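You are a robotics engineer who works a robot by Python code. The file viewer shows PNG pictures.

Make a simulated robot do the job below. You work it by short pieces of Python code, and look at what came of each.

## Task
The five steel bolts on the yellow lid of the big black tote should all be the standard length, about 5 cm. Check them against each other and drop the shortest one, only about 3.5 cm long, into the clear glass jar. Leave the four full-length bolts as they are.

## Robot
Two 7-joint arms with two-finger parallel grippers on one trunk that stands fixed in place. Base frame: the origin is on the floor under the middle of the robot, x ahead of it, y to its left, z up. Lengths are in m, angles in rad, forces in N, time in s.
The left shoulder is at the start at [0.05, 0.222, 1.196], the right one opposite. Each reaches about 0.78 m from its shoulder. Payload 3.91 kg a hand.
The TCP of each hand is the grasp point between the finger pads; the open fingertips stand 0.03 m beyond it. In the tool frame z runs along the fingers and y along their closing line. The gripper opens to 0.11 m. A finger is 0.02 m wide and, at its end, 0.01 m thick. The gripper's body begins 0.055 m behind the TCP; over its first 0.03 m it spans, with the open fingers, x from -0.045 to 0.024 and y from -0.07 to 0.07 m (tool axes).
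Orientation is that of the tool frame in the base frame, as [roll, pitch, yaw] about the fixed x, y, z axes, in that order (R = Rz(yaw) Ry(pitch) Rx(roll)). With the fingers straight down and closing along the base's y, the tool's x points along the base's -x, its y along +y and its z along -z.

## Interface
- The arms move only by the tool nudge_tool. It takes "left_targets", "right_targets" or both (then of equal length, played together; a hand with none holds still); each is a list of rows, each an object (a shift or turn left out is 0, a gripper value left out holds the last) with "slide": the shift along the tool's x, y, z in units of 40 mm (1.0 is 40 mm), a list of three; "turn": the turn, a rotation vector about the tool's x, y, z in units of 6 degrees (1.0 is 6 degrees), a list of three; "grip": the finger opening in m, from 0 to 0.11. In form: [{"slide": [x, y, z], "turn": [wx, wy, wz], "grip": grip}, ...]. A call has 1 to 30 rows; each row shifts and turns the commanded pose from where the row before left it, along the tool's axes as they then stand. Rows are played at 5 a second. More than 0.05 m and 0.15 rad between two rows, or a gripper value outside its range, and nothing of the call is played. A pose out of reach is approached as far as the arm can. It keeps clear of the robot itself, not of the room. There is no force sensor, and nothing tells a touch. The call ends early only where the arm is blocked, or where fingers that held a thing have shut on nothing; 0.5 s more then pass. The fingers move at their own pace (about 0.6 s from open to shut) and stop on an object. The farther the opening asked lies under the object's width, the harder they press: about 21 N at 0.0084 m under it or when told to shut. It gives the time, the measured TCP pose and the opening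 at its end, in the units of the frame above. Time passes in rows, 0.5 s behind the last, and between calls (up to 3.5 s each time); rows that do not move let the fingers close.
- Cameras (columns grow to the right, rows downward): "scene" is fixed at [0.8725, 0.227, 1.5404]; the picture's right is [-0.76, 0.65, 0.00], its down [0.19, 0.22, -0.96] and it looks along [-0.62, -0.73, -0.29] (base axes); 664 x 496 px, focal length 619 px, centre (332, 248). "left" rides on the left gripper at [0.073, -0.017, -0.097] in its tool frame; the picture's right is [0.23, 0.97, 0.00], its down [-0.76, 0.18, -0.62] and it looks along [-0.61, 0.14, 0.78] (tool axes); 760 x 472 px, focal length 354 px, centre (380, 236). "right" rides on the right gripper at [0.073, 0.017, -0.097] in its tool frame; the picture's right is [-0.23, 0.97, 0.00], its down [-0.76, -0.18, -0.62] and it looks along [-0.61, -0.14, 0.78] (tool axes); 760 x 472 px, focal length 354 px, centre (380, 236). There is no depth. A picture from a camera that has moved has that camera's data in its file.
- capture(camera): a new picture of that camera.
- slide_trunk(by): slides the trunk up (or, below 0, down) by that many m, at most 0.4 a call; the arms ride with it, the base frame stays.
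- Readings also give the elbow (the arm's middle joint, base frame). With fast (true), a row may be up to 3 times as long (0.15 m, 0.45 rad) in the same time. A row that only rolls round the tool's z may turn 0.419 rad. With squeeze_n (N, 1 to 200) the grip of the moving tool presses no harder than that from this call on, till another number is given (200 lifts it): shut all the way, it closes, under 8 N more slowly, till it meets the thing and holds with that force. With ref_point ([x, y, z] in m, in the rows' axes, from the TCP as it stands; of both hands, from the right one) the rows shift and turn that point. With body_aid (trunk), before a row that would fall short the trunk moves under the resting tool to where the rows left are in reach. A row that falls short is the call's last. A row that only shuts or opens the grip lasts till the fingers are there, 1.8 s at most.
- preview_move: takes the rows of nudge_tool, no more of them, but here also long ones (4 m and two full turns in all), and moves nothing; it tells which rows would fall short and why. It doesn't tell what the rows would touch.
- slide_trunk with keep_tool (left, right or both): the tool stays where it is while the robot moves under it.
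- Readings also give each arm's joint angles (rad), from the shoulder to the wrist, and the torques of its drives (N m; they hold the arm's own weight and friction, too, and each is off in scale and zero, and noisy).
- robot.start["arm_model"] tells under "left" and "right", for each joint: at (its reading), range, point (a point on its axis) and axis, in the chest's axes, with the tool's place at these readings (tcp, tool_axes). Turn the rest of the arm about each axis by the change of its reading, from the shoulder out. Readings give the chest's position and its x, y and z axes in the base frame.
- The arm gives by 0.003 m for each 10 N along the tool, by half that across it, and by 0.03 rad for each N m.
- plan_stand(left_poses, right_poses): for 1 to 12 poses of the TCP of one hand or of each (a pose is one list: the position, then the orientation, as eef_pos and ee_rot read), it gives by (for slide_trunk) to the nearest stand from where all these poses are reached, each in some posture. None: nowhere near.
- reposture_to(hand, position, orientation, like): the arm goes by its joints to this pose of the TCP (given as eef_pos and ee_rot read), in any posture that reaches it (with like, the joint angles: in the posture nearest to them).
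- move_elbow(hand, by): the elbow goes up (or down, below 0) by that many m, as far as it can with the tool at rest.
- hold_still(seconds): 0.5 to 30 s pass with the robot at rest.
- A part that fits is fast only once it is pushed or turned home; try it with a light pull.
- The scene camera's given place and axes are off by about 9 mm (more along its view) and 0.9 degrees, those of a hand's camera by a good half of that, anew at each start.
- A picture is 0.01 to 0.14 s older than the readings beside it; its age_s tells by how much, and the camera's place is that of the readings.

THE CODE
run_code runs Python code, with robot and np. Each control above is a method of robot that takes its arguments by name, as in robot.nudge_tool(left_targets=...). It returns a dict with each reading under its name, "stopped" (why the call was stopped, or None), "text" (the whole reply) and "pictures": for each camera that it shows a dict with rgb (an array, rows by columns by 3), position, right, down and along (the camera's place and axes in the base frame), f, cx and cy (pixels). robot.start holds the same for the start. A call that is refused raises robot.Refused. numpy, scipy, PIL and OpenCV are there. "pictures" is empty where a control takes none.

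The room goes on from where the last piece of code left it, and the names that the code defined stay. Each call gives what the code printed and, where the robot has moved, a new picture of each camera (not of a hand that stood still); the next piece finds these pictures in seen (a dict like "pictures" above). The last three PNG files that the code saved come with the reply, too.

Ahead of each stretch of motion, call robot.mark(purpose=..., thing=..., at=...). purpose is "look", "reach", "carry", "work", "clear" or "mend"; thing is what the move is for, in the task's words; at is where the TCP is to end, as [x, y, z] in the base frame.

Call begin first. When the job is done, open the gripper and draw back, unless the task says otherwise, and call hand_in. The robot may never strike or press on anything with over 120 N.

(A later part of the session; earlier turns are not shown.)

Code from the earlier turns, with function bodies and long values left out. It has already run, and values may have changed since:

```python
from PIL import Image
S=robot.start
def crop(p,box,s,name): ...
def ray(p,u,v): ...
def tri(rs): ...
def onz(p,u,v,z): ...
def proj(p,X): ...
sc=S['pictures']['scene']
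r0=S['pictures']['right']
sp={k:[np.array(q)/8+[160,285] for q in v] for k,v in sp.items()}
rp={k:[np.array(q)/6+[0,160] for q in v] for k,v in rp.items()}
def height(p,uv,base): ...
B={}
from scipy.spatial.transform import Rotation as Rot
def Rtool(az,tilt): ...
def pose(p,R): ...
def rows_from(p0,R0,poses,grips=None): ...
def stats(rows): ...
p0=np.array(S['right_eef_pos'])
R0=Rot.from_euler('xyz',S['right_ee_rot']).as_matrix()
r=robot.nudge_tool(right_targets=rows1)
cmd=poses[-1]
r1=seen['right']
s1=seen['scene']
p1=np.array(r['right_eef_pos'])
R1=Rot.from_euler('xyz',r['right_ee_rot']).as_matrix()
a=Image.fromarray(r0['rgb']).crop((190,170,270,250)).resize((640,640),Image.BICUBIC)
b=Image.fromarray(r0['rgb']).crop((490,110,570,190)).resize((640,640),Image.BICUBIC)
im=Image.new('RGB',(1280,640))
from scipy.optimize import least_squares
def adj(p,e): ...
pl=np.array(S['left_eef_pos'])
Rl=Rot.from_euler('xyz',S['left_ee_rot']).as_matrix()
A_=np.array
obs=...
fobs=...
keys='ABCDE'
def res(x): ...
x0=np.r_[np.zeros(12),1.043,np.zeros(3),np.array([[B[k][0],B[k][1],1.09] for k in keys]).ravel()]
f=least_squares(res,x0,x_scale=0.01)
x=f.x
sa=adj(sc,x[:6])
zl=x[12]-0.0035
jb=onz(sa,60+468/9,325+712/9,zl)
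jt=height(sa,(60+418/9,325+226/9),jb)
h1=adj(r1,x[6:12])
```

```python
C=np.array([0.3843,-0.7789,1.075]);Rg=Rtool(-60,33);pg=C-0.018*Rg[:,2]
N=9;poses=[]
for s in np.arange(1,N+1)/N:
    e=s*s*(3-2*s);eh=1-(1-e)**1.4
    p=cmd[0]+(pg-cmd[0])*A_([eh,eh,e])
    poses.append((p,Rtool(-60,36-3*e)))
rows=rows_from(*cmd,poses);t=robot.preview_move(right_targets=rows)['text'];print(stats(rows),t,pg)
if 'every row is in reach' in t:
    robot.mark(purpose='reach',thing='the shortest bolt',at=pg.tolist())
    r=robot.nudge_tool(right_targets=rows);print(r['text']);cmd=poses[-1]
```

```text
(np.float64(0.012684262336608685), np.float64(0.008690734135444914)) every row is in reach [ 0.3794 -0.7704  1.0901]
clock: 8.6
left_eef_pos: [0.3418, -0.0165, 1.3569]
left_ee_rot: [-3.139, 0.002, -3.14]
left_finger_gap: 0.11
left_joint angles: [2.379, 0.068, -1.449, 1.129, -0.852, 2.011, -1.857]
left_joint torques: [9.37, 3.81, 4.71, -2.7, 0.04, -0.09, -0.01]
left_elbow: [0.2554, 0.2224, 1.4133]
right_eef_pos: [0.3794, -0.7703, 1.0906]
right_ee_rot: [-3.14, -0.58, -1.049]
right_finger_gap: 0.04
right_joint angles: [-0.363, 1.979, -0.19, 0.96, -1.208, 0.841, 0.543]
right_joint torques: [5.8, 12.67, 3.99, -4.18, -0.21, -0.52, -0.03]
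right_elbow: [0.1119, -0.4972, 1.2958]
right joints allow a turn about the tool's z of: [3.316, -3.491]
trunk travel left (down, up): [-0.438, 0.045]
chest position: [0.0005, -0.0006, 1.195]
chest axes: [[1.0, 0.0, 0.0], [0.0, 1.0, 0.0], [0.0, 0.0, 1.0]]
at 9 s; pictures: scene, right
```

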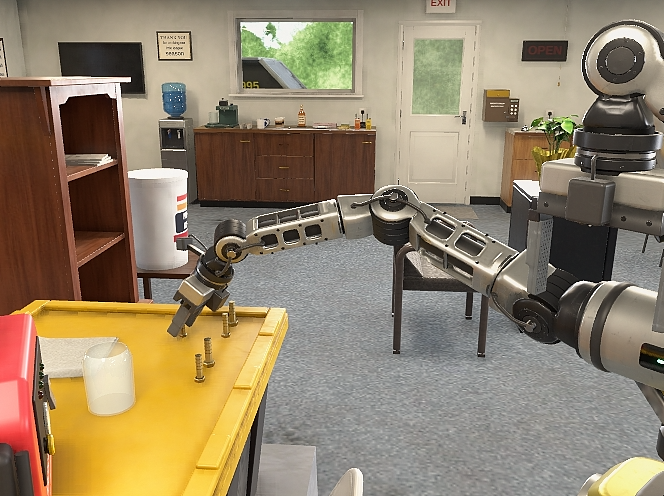

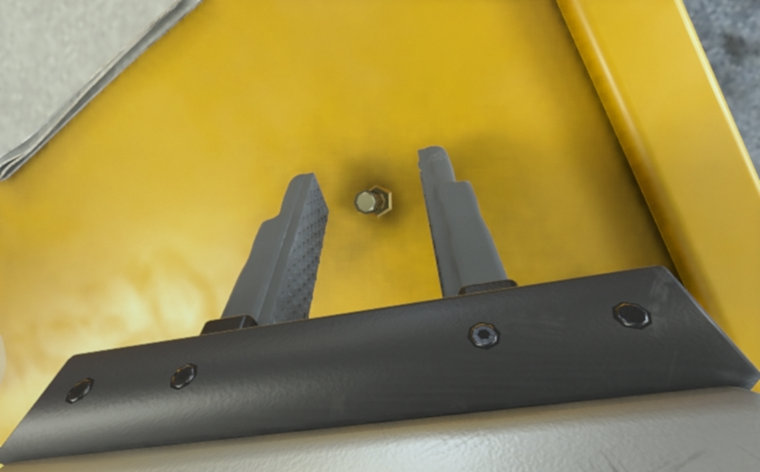

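```python
r2=seen['right'];h2=adj(r2,x[6:12])
p2=np.array(r['right_eef_pos']);R2=Rot.from_euler('xyz',r['right_ee_rot']).as_matrix()
print(proj(h2,[C[0],C[1],1.085]),proj(h2,[C[0],C[1],1.052]))
X,e=tri([ray(h2,365.5,202),ray(h1,*(A_([470,160])/6+[280,100]))]);print(X,e,R2.T@(X-p2))
crop(seen['scene'],(150,270,270,390),8,'a.png')
J=np.array([0.586,-0.622,1.14])
Rj=Rtool(-40,44)
# bolt head in the tool frame
hd=Rg.T@(A_([C[0],C[1],1.050])-pg)
pj=J+[0,0,0.022]-Rj@hd;print(hd,pj)
def bez(P,t):
    P=[A_(q,float) for q in P]
    while len(P)>1: P=[a+(b-a)*t for a,b in zip(P,P[1:])]
    return P[0]
N=16;cp=[]
for s in np.arange(1,N+1)/N:
    e=s*s*(3-2*s)
    p=bez([pg,pg+[0,0,0.11],A_([0.45,-0.70,1.205]),pj],e)
    k=np.clip((e-0.08)/0.92,0,1)
    cp.append((p,Rtool(-60+20*k**1.5,33+11*(1-(1-k)**2))))
rows2=rows_from(*cmd,cp);print(stats(rows2),robot.preview_move(right_targets=rows2)['text'])
print(A_([p+R@hd for p,R in cp]))
```

```text
[365.0258 199.9455] [377.2205 199.574 ]
[ 0.3837 -0.7784  1.0873] [0.00013017141273273818, 0.00013017141273242395] [0.0058 0.0003 0.0078]
[-0.0136 -0.      0.039 ] [ 0.5728 -0.6109  1.1995]
(np.float64(0.030278027688206408), np.float64(0.04269584146989604)) every row is in reach
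[[ 0.3843 -0.7789  1.0537]
 [ 0.3847 -0.7785  1.0636]
 [ 0.3862 -0.7773  1.0779]
 [ 0.3901 -0.7749  1.0945]
 [ 0.3969 -0.77    1.1114]
 [ 0.4071 -0.762   1.1268]
 [ 0.4212 -0.7507  1.1398]
 [ 0.439  -0.7363  1.1497]
 [ 0.4599 -0.7193  1.1566]
 [ 0.4832 -0.7007  1.1607]
 [ 0.5074 -0.6815  1.1628]
 [ 0.5312 -0.6631  1.1634]
 [ 0.5527 -0.6468  1.1632]
 [ 0.5702 -0.6337  1.1626]
 [ 0.5818 -0.6251  1.1622]
 [ 0.586  -0.622   1.162 ]]
at 9 s; pictures: scene, a.png
```

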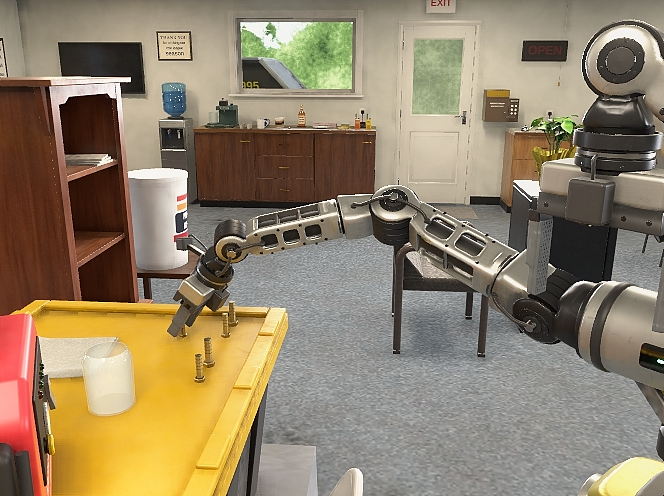

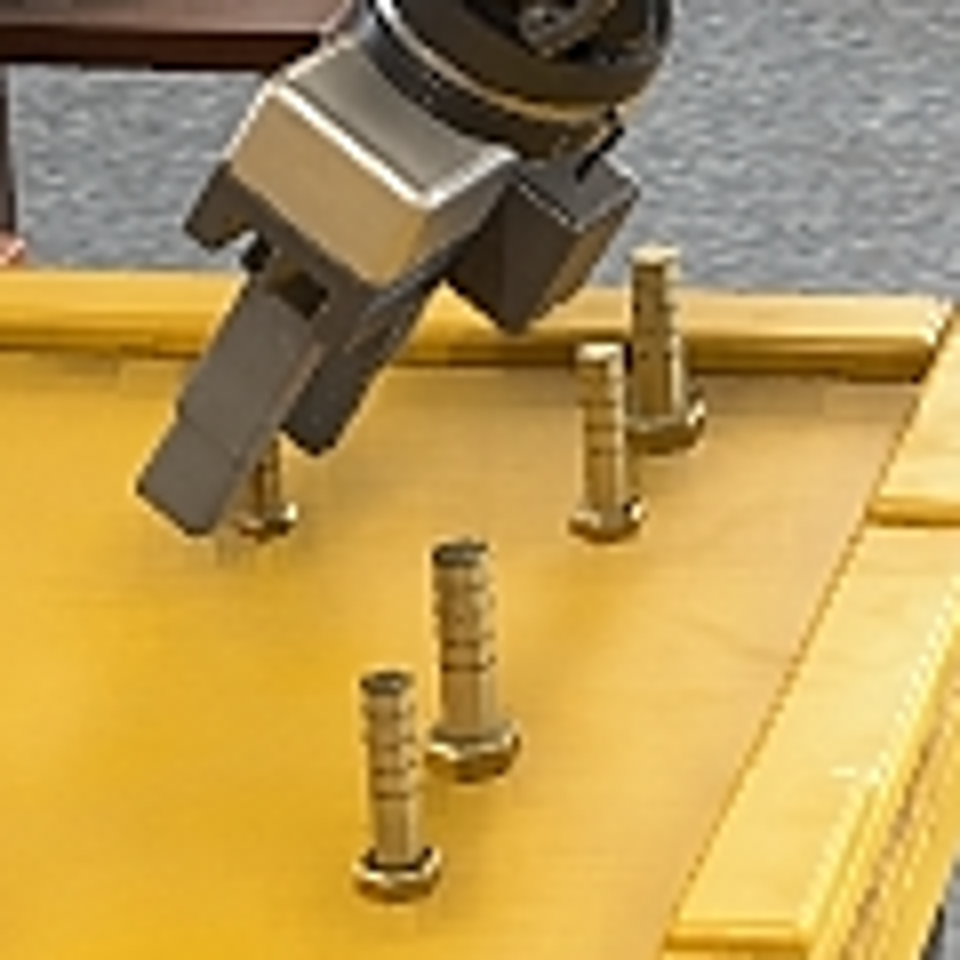

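```python
robot.mark(purpose='reach',thing='the shortest bolt',at=pg.tolist())
r=robot.nudge_tool(right_targets=[{'grip':0.0}],squeeze_n=15);print(r['right_finger_gap'],r['stopped'])
g=r['pictures'].get('right') or robot.capture(camera='right')['pictures']['right']
crop(g,(280,110,480,260),5,'a.png')
if 0.003<r['right_finger_gap']<0.012:
    robot.mark(purpose='carry',thing='the shortest bolt, to the clear glass jar',at=pj.tolist())
    r=robot.nudge_tool(right_targets=rows2);print(r['text']);cmd=cp[-1]
```

```text
0.0066 None
clock: 13.7
left_eef_pos: [0.3418, -0.0165, 1.3569]
left_ee_rot: [-3.139, 0.002, -3.14]
left_finger_gap: 0.11
left_joint angles: [2.379, 0.068, -1.449, 1.129, -0.852, 2.011, -1.857]
left_joint torques: [9.27, 3.67, 5.0, -2.77, 0.02, -0.08, 0.01]
left_elbow: [0.2554, 0.2224, 1.4133]
right_eef_pos: [0.5735, -0.61, 1.1992]
right_ee_rot: [-3.138, -0.765, -0.702]
right_finger_gap: 0.0065
right_joint angles: [-0.681, 2.374, 0.173, 0.951, -1.082, 0.777, 0.567]
right_joint torques: [10.43, 7.42, 3.53, -5.34, -0.21, -0.65, -0.06]
right_elbow: [0.2005, -0.4248, 1.3514]
right joints allow a turn about the tool's z of: [2.618, -3.491]
trunk travel left (down, up): [-0.438, 0.045]
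chest position: [0.0005, -0.0005, 1.195]
chest axes: [[1.0, 0.0, 0.0], [0.0, 1.0, -0.0001], [0.0, 0.0001, 1.0]]
at 14 s; pictures: scene, right, a.png
```

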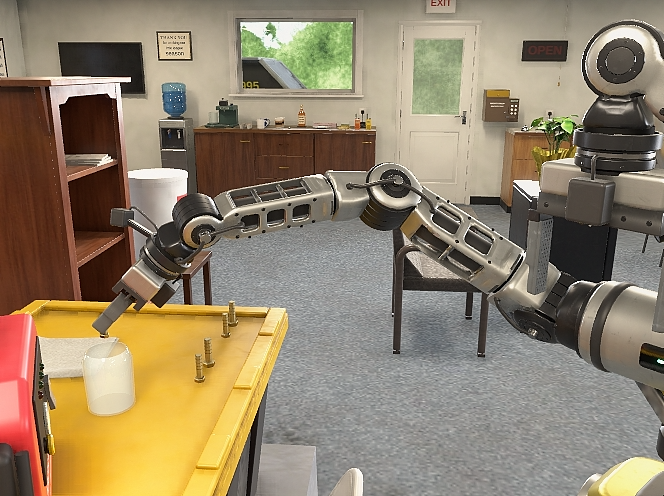

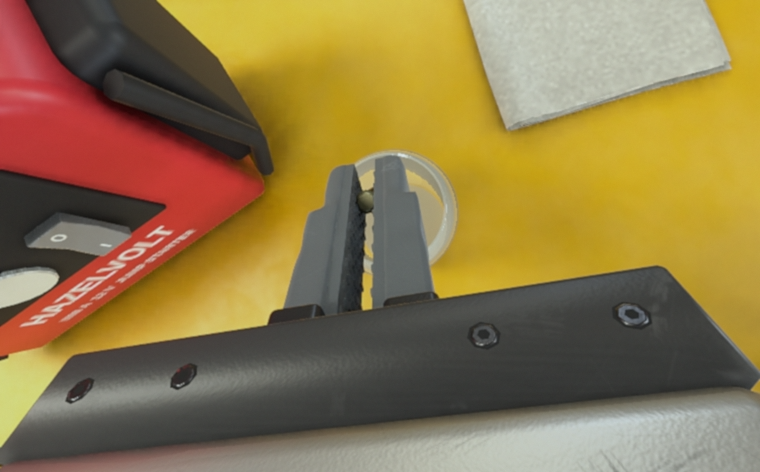

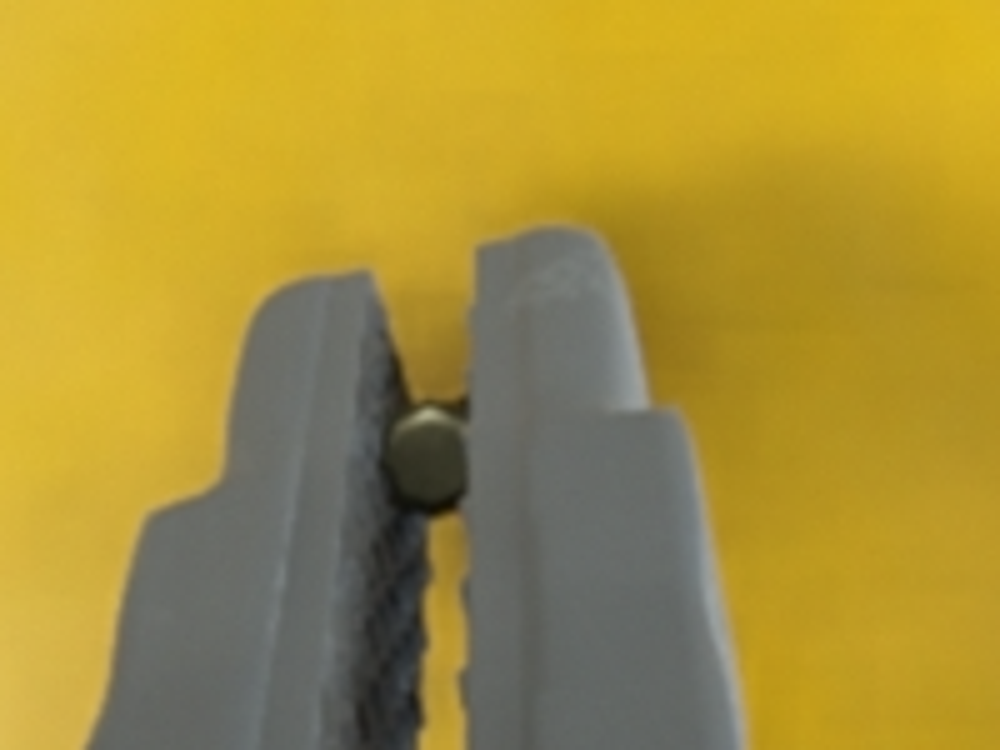

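```python
from PIL import ImageDraw
r3=seen['right'];h3=adj(r3,x[6:12]);s3=adj(seen['scene'],x[:6])
p3=np.array(r['right_eef_pos']);R3=Rot.from_euler('xyz',r['right_ee_rot']).as_matrix()
def over(cam,box,s,name,pts):
    im=Image.fromarray(cam['rgb']).crop(box);im=im.resize((im.width*s,im.height*s),Image.BICUBIC);d=ImageDraw.Draw(im)
    for X in pts:
        u=(proj(cam,X)-box[:2])*s;d.ellipse([u[0]-3,u[1]-3,u[0]+3,u[1]+3],fill='red')
    im.save(name)
pts=[J+0.027*A_([np.cos(a),np.sin(a),0]) for a in np.linspace(0,2*np.pi,25)]+[p3+R3@hd]
over(h3,(310,130,480,290),6,'a.png',pts);over(s3,(60,300,160,420),8,'b.png',pts)
```

```text
at 14 s; pictures: a.png, b.png
```

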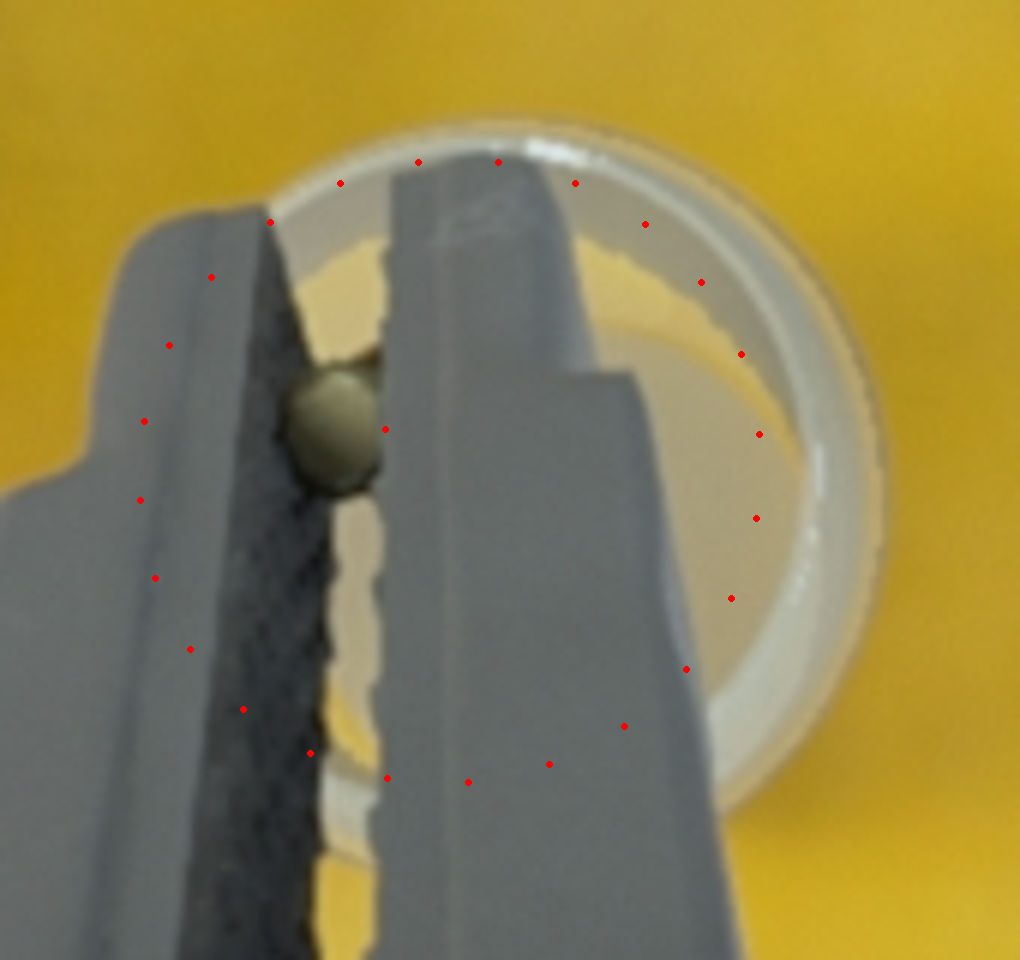

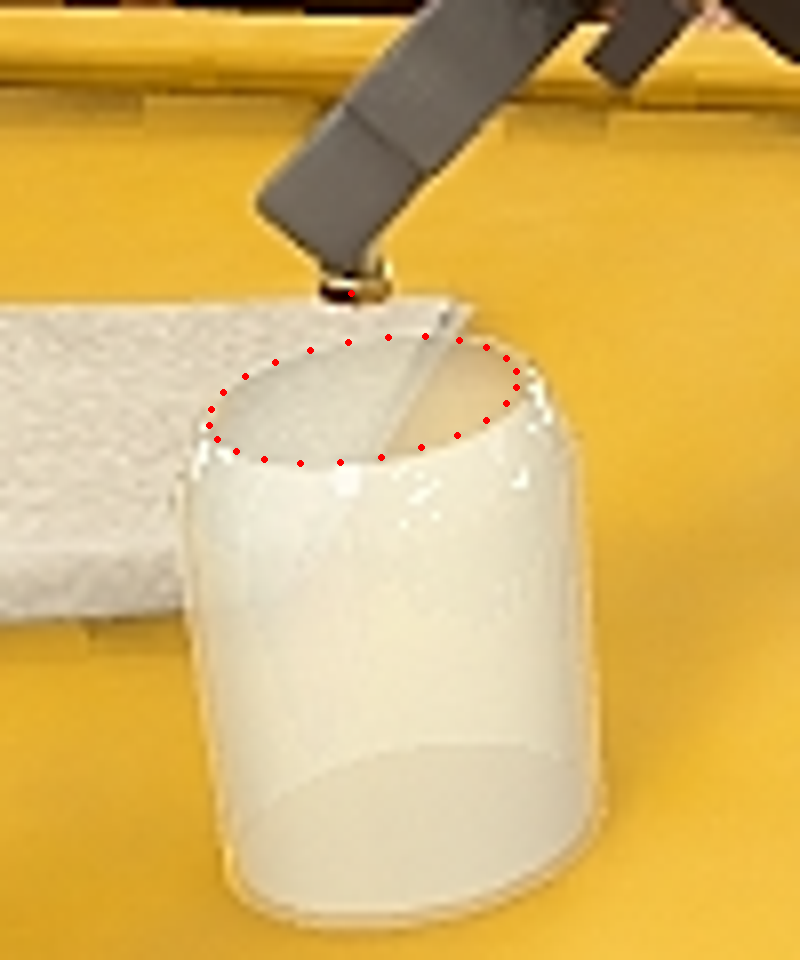

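```python
P=A_([onz(h3,310+u/6,130+v/6,1.138) for u,v in [(280,225),(370,175),(600,172),(720,255),(790,380),(808,490),(775,620),(715,700),(340,765)]])
ff=least_squares(lambda c:np.linalg.norm(P[:,:2]-c[:2],axis=1)-c[2],[0.586,-0.622,0.027]);print(ff.x,ff.fun)
J=A_([ff.x[0],ff.x[1],1.138]);assert np.linalg.norm(J[:2]-[0.586,-0.622])<0.008
Rd=Rtool(-40,42);pd=J+[0,0,-0.008]-Rd@hd
N=5;poses=[]
for s in np.arange(1,N+1)/N:
    e=s*s*(3-2*s);poses.append((cmd[0]+(pd-cmd[0])*e,Rtool(-40,44-2*e)))
rows=rows_from(*cmd,poses);t=robot.preview_move(right_targets=rows)['text'];print(t)
assert 'every row is in reach' in t
robot.mark(purpose='carry',thing='the shortest bolt, into the clear glass jar',at=pd.tolist())
r=robot.nudge_tool(right_targets=rows);cmd=poses[-1];print(r['right_eef_pos'],pd,r['right_finger_gap'],r['stopped'])
if r['stopped'] is None and np.linalg.norm(A_(r['right_eef_pos'])-pd)<0.004:
    robot.mark(purpose='clear',thing='the shortest bolt',at=pd.tolist())
    r=robot.nudge_tool(right_targets=[{'grip':0.022}]);print(r['text'])
```

```text
[ 0.584  -0.6235  0.0283] [ 0.0003  0.0001 -0.     -0.0003 -0.0004  0.0001  0.0004  0.0002 -0.0004]
every row is in reach
[0.5711, -0.6132, 1.168] [ 0.5718 -0.6133  1.1681] 0.0065 None
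clock: 15.5
left_eef_pos: [0.3418, -0.0166, 1.3568]
left_ee_rot: [-3.139, 0.002, -3.14]
left_finger_gap: 0.11
left_joint angles: [2.379, 0.068, -1.449, 1.129, -0.852, 2.011, -1.857]
left_joint torques: [9.15, 4.15, 5.09, -2.73, 0.01, -0.14, -0.01]
left_elbow: [0.2554, 0.2224, 1.4133]
right_eef_pos: [0.5712, -0.6132, 1.1678]
right_ee_rot: [3.136, -0.733, -0.694]
right_finger_gap: 0.0218
right_joint angles: [-0.723, 2.354, 0.166, 0.969, -1.079, 0.747, 0.574]
right_joint torques: [10.59, 7.47, 3.28, -5.12, -0.27, -0.5, -0.01]
right_elbow: [0.2061, -0.4306, 1.343]
right joints allow a turn about the tool's z of: [2.618, -3.665]
trunk travel left (down, up): [-0.438, 0.045]
chest position: [0.0005, -0.0006, 1.195]
chest axes: [[1.0, 0.0, 0.0], [0.0, 1.0, 0.0], [0.0, 0.0, 1.0]]
at 16 s; pictures: scene, right
```

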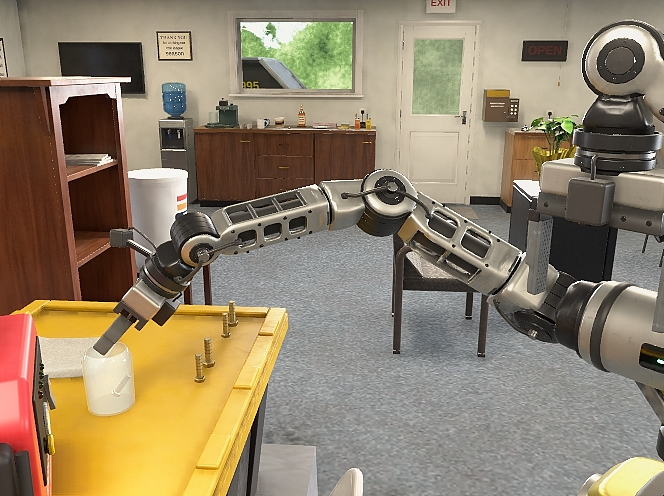

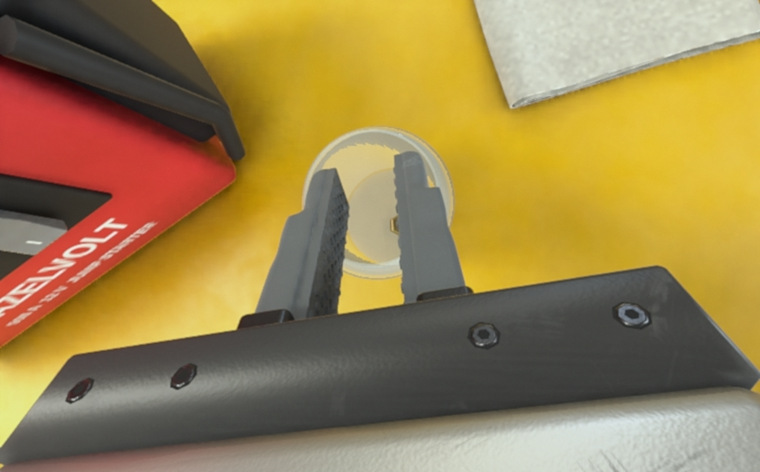

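```python
rad=A_([np.cos(np.radians(-40)),np.sin(np.radians(-40)),0])
pe=pd-0.12*rad+[0,0,0.10]
N=9;poses=[];gr=[None]*N;gr[4]=0.11
for s in np.arange(1,N+1)/N:
    e=s*s*(3-2*s);poses.append((bez([pd,pd-0.025*rad+[0,0,0.06],pe],e),Rd))
rows=rows_from(*cmd,poses,gr);t=robot.preview_move(right_targets=rows)['text'];print(t,stats(rows))
assert 'every row is in reach' in t
robot.mark(purpose='clear',thing='the clear glass jar',at=pe.tolist())
r=robot.nudge_tool(right_targets=rows);cmd=poses[-1];print(r['right_eef_pos'],r['right_finger_gap'],r['stopped'])
s5=robot.capture(camera='scene')['pictures']['scene']
box=(70,285,260,425);im=Image.new('RGB',(1520,560))
for i,c in enumerate((sc,s5)): im.paste(Image.fromarray(c['rgb']).crop(box).resize((760,560),Image.BICUBIC),(760*i,0))
im.save('a.png')
```

```text
every row is in reach (np.float64(0.02690982659979803), np.float64(0.0))
[0.48, -0.5379, 1.2667] 0.1097 None
at 18 s; pictures: scene, right, a.png
```

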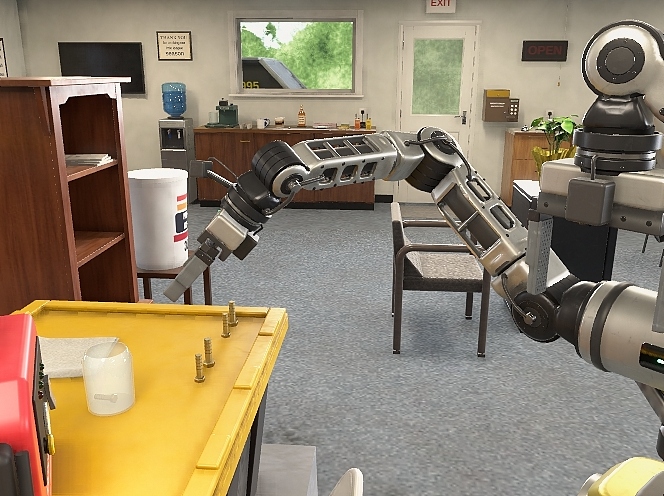

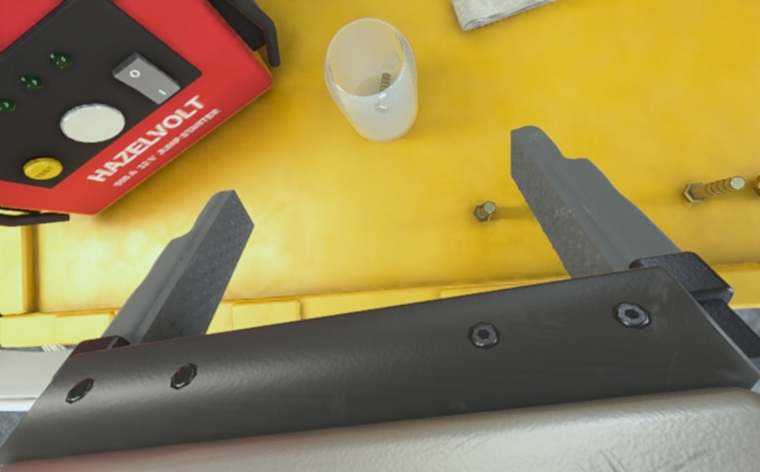

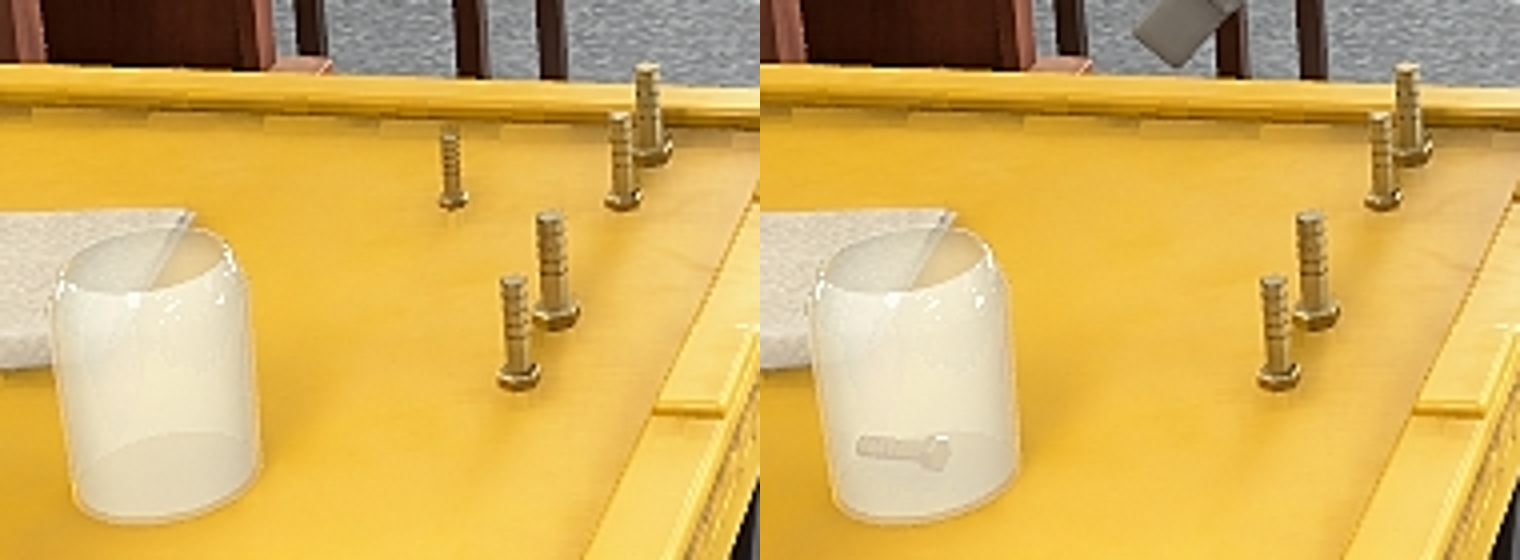

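```python
s6=robot.capture(camera='scene')['pictures']['scene'];r6=robot.capture(camera='right')['pictures']['right']
crop(s6,(70,285,260,425),4,'a.png');crop(r6,(300,0,450,160),5,'b.png')
```

```text
at 18 s; pictures: a.png, b.png
```

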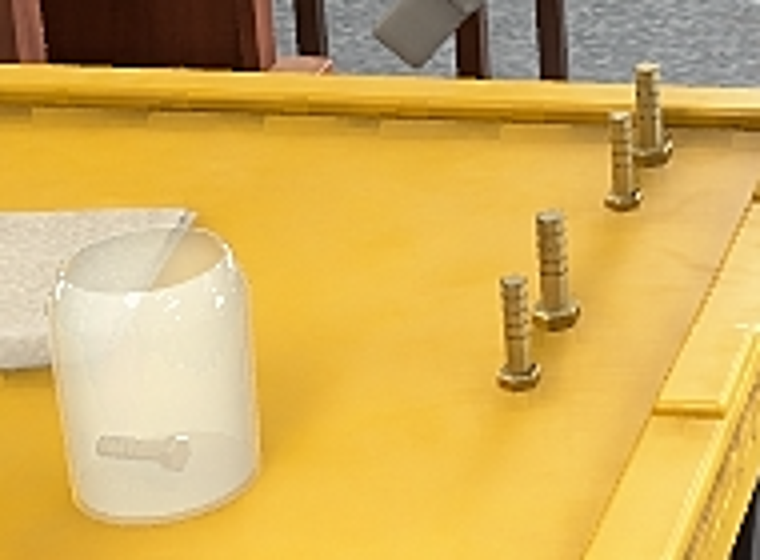

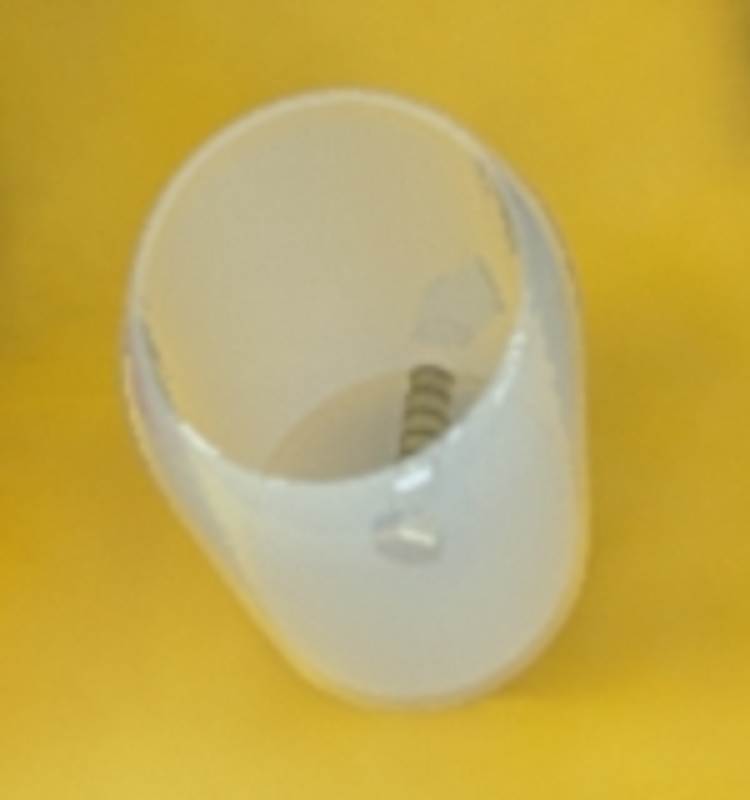

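Request:
hand_in()

```text
Handed in.
```

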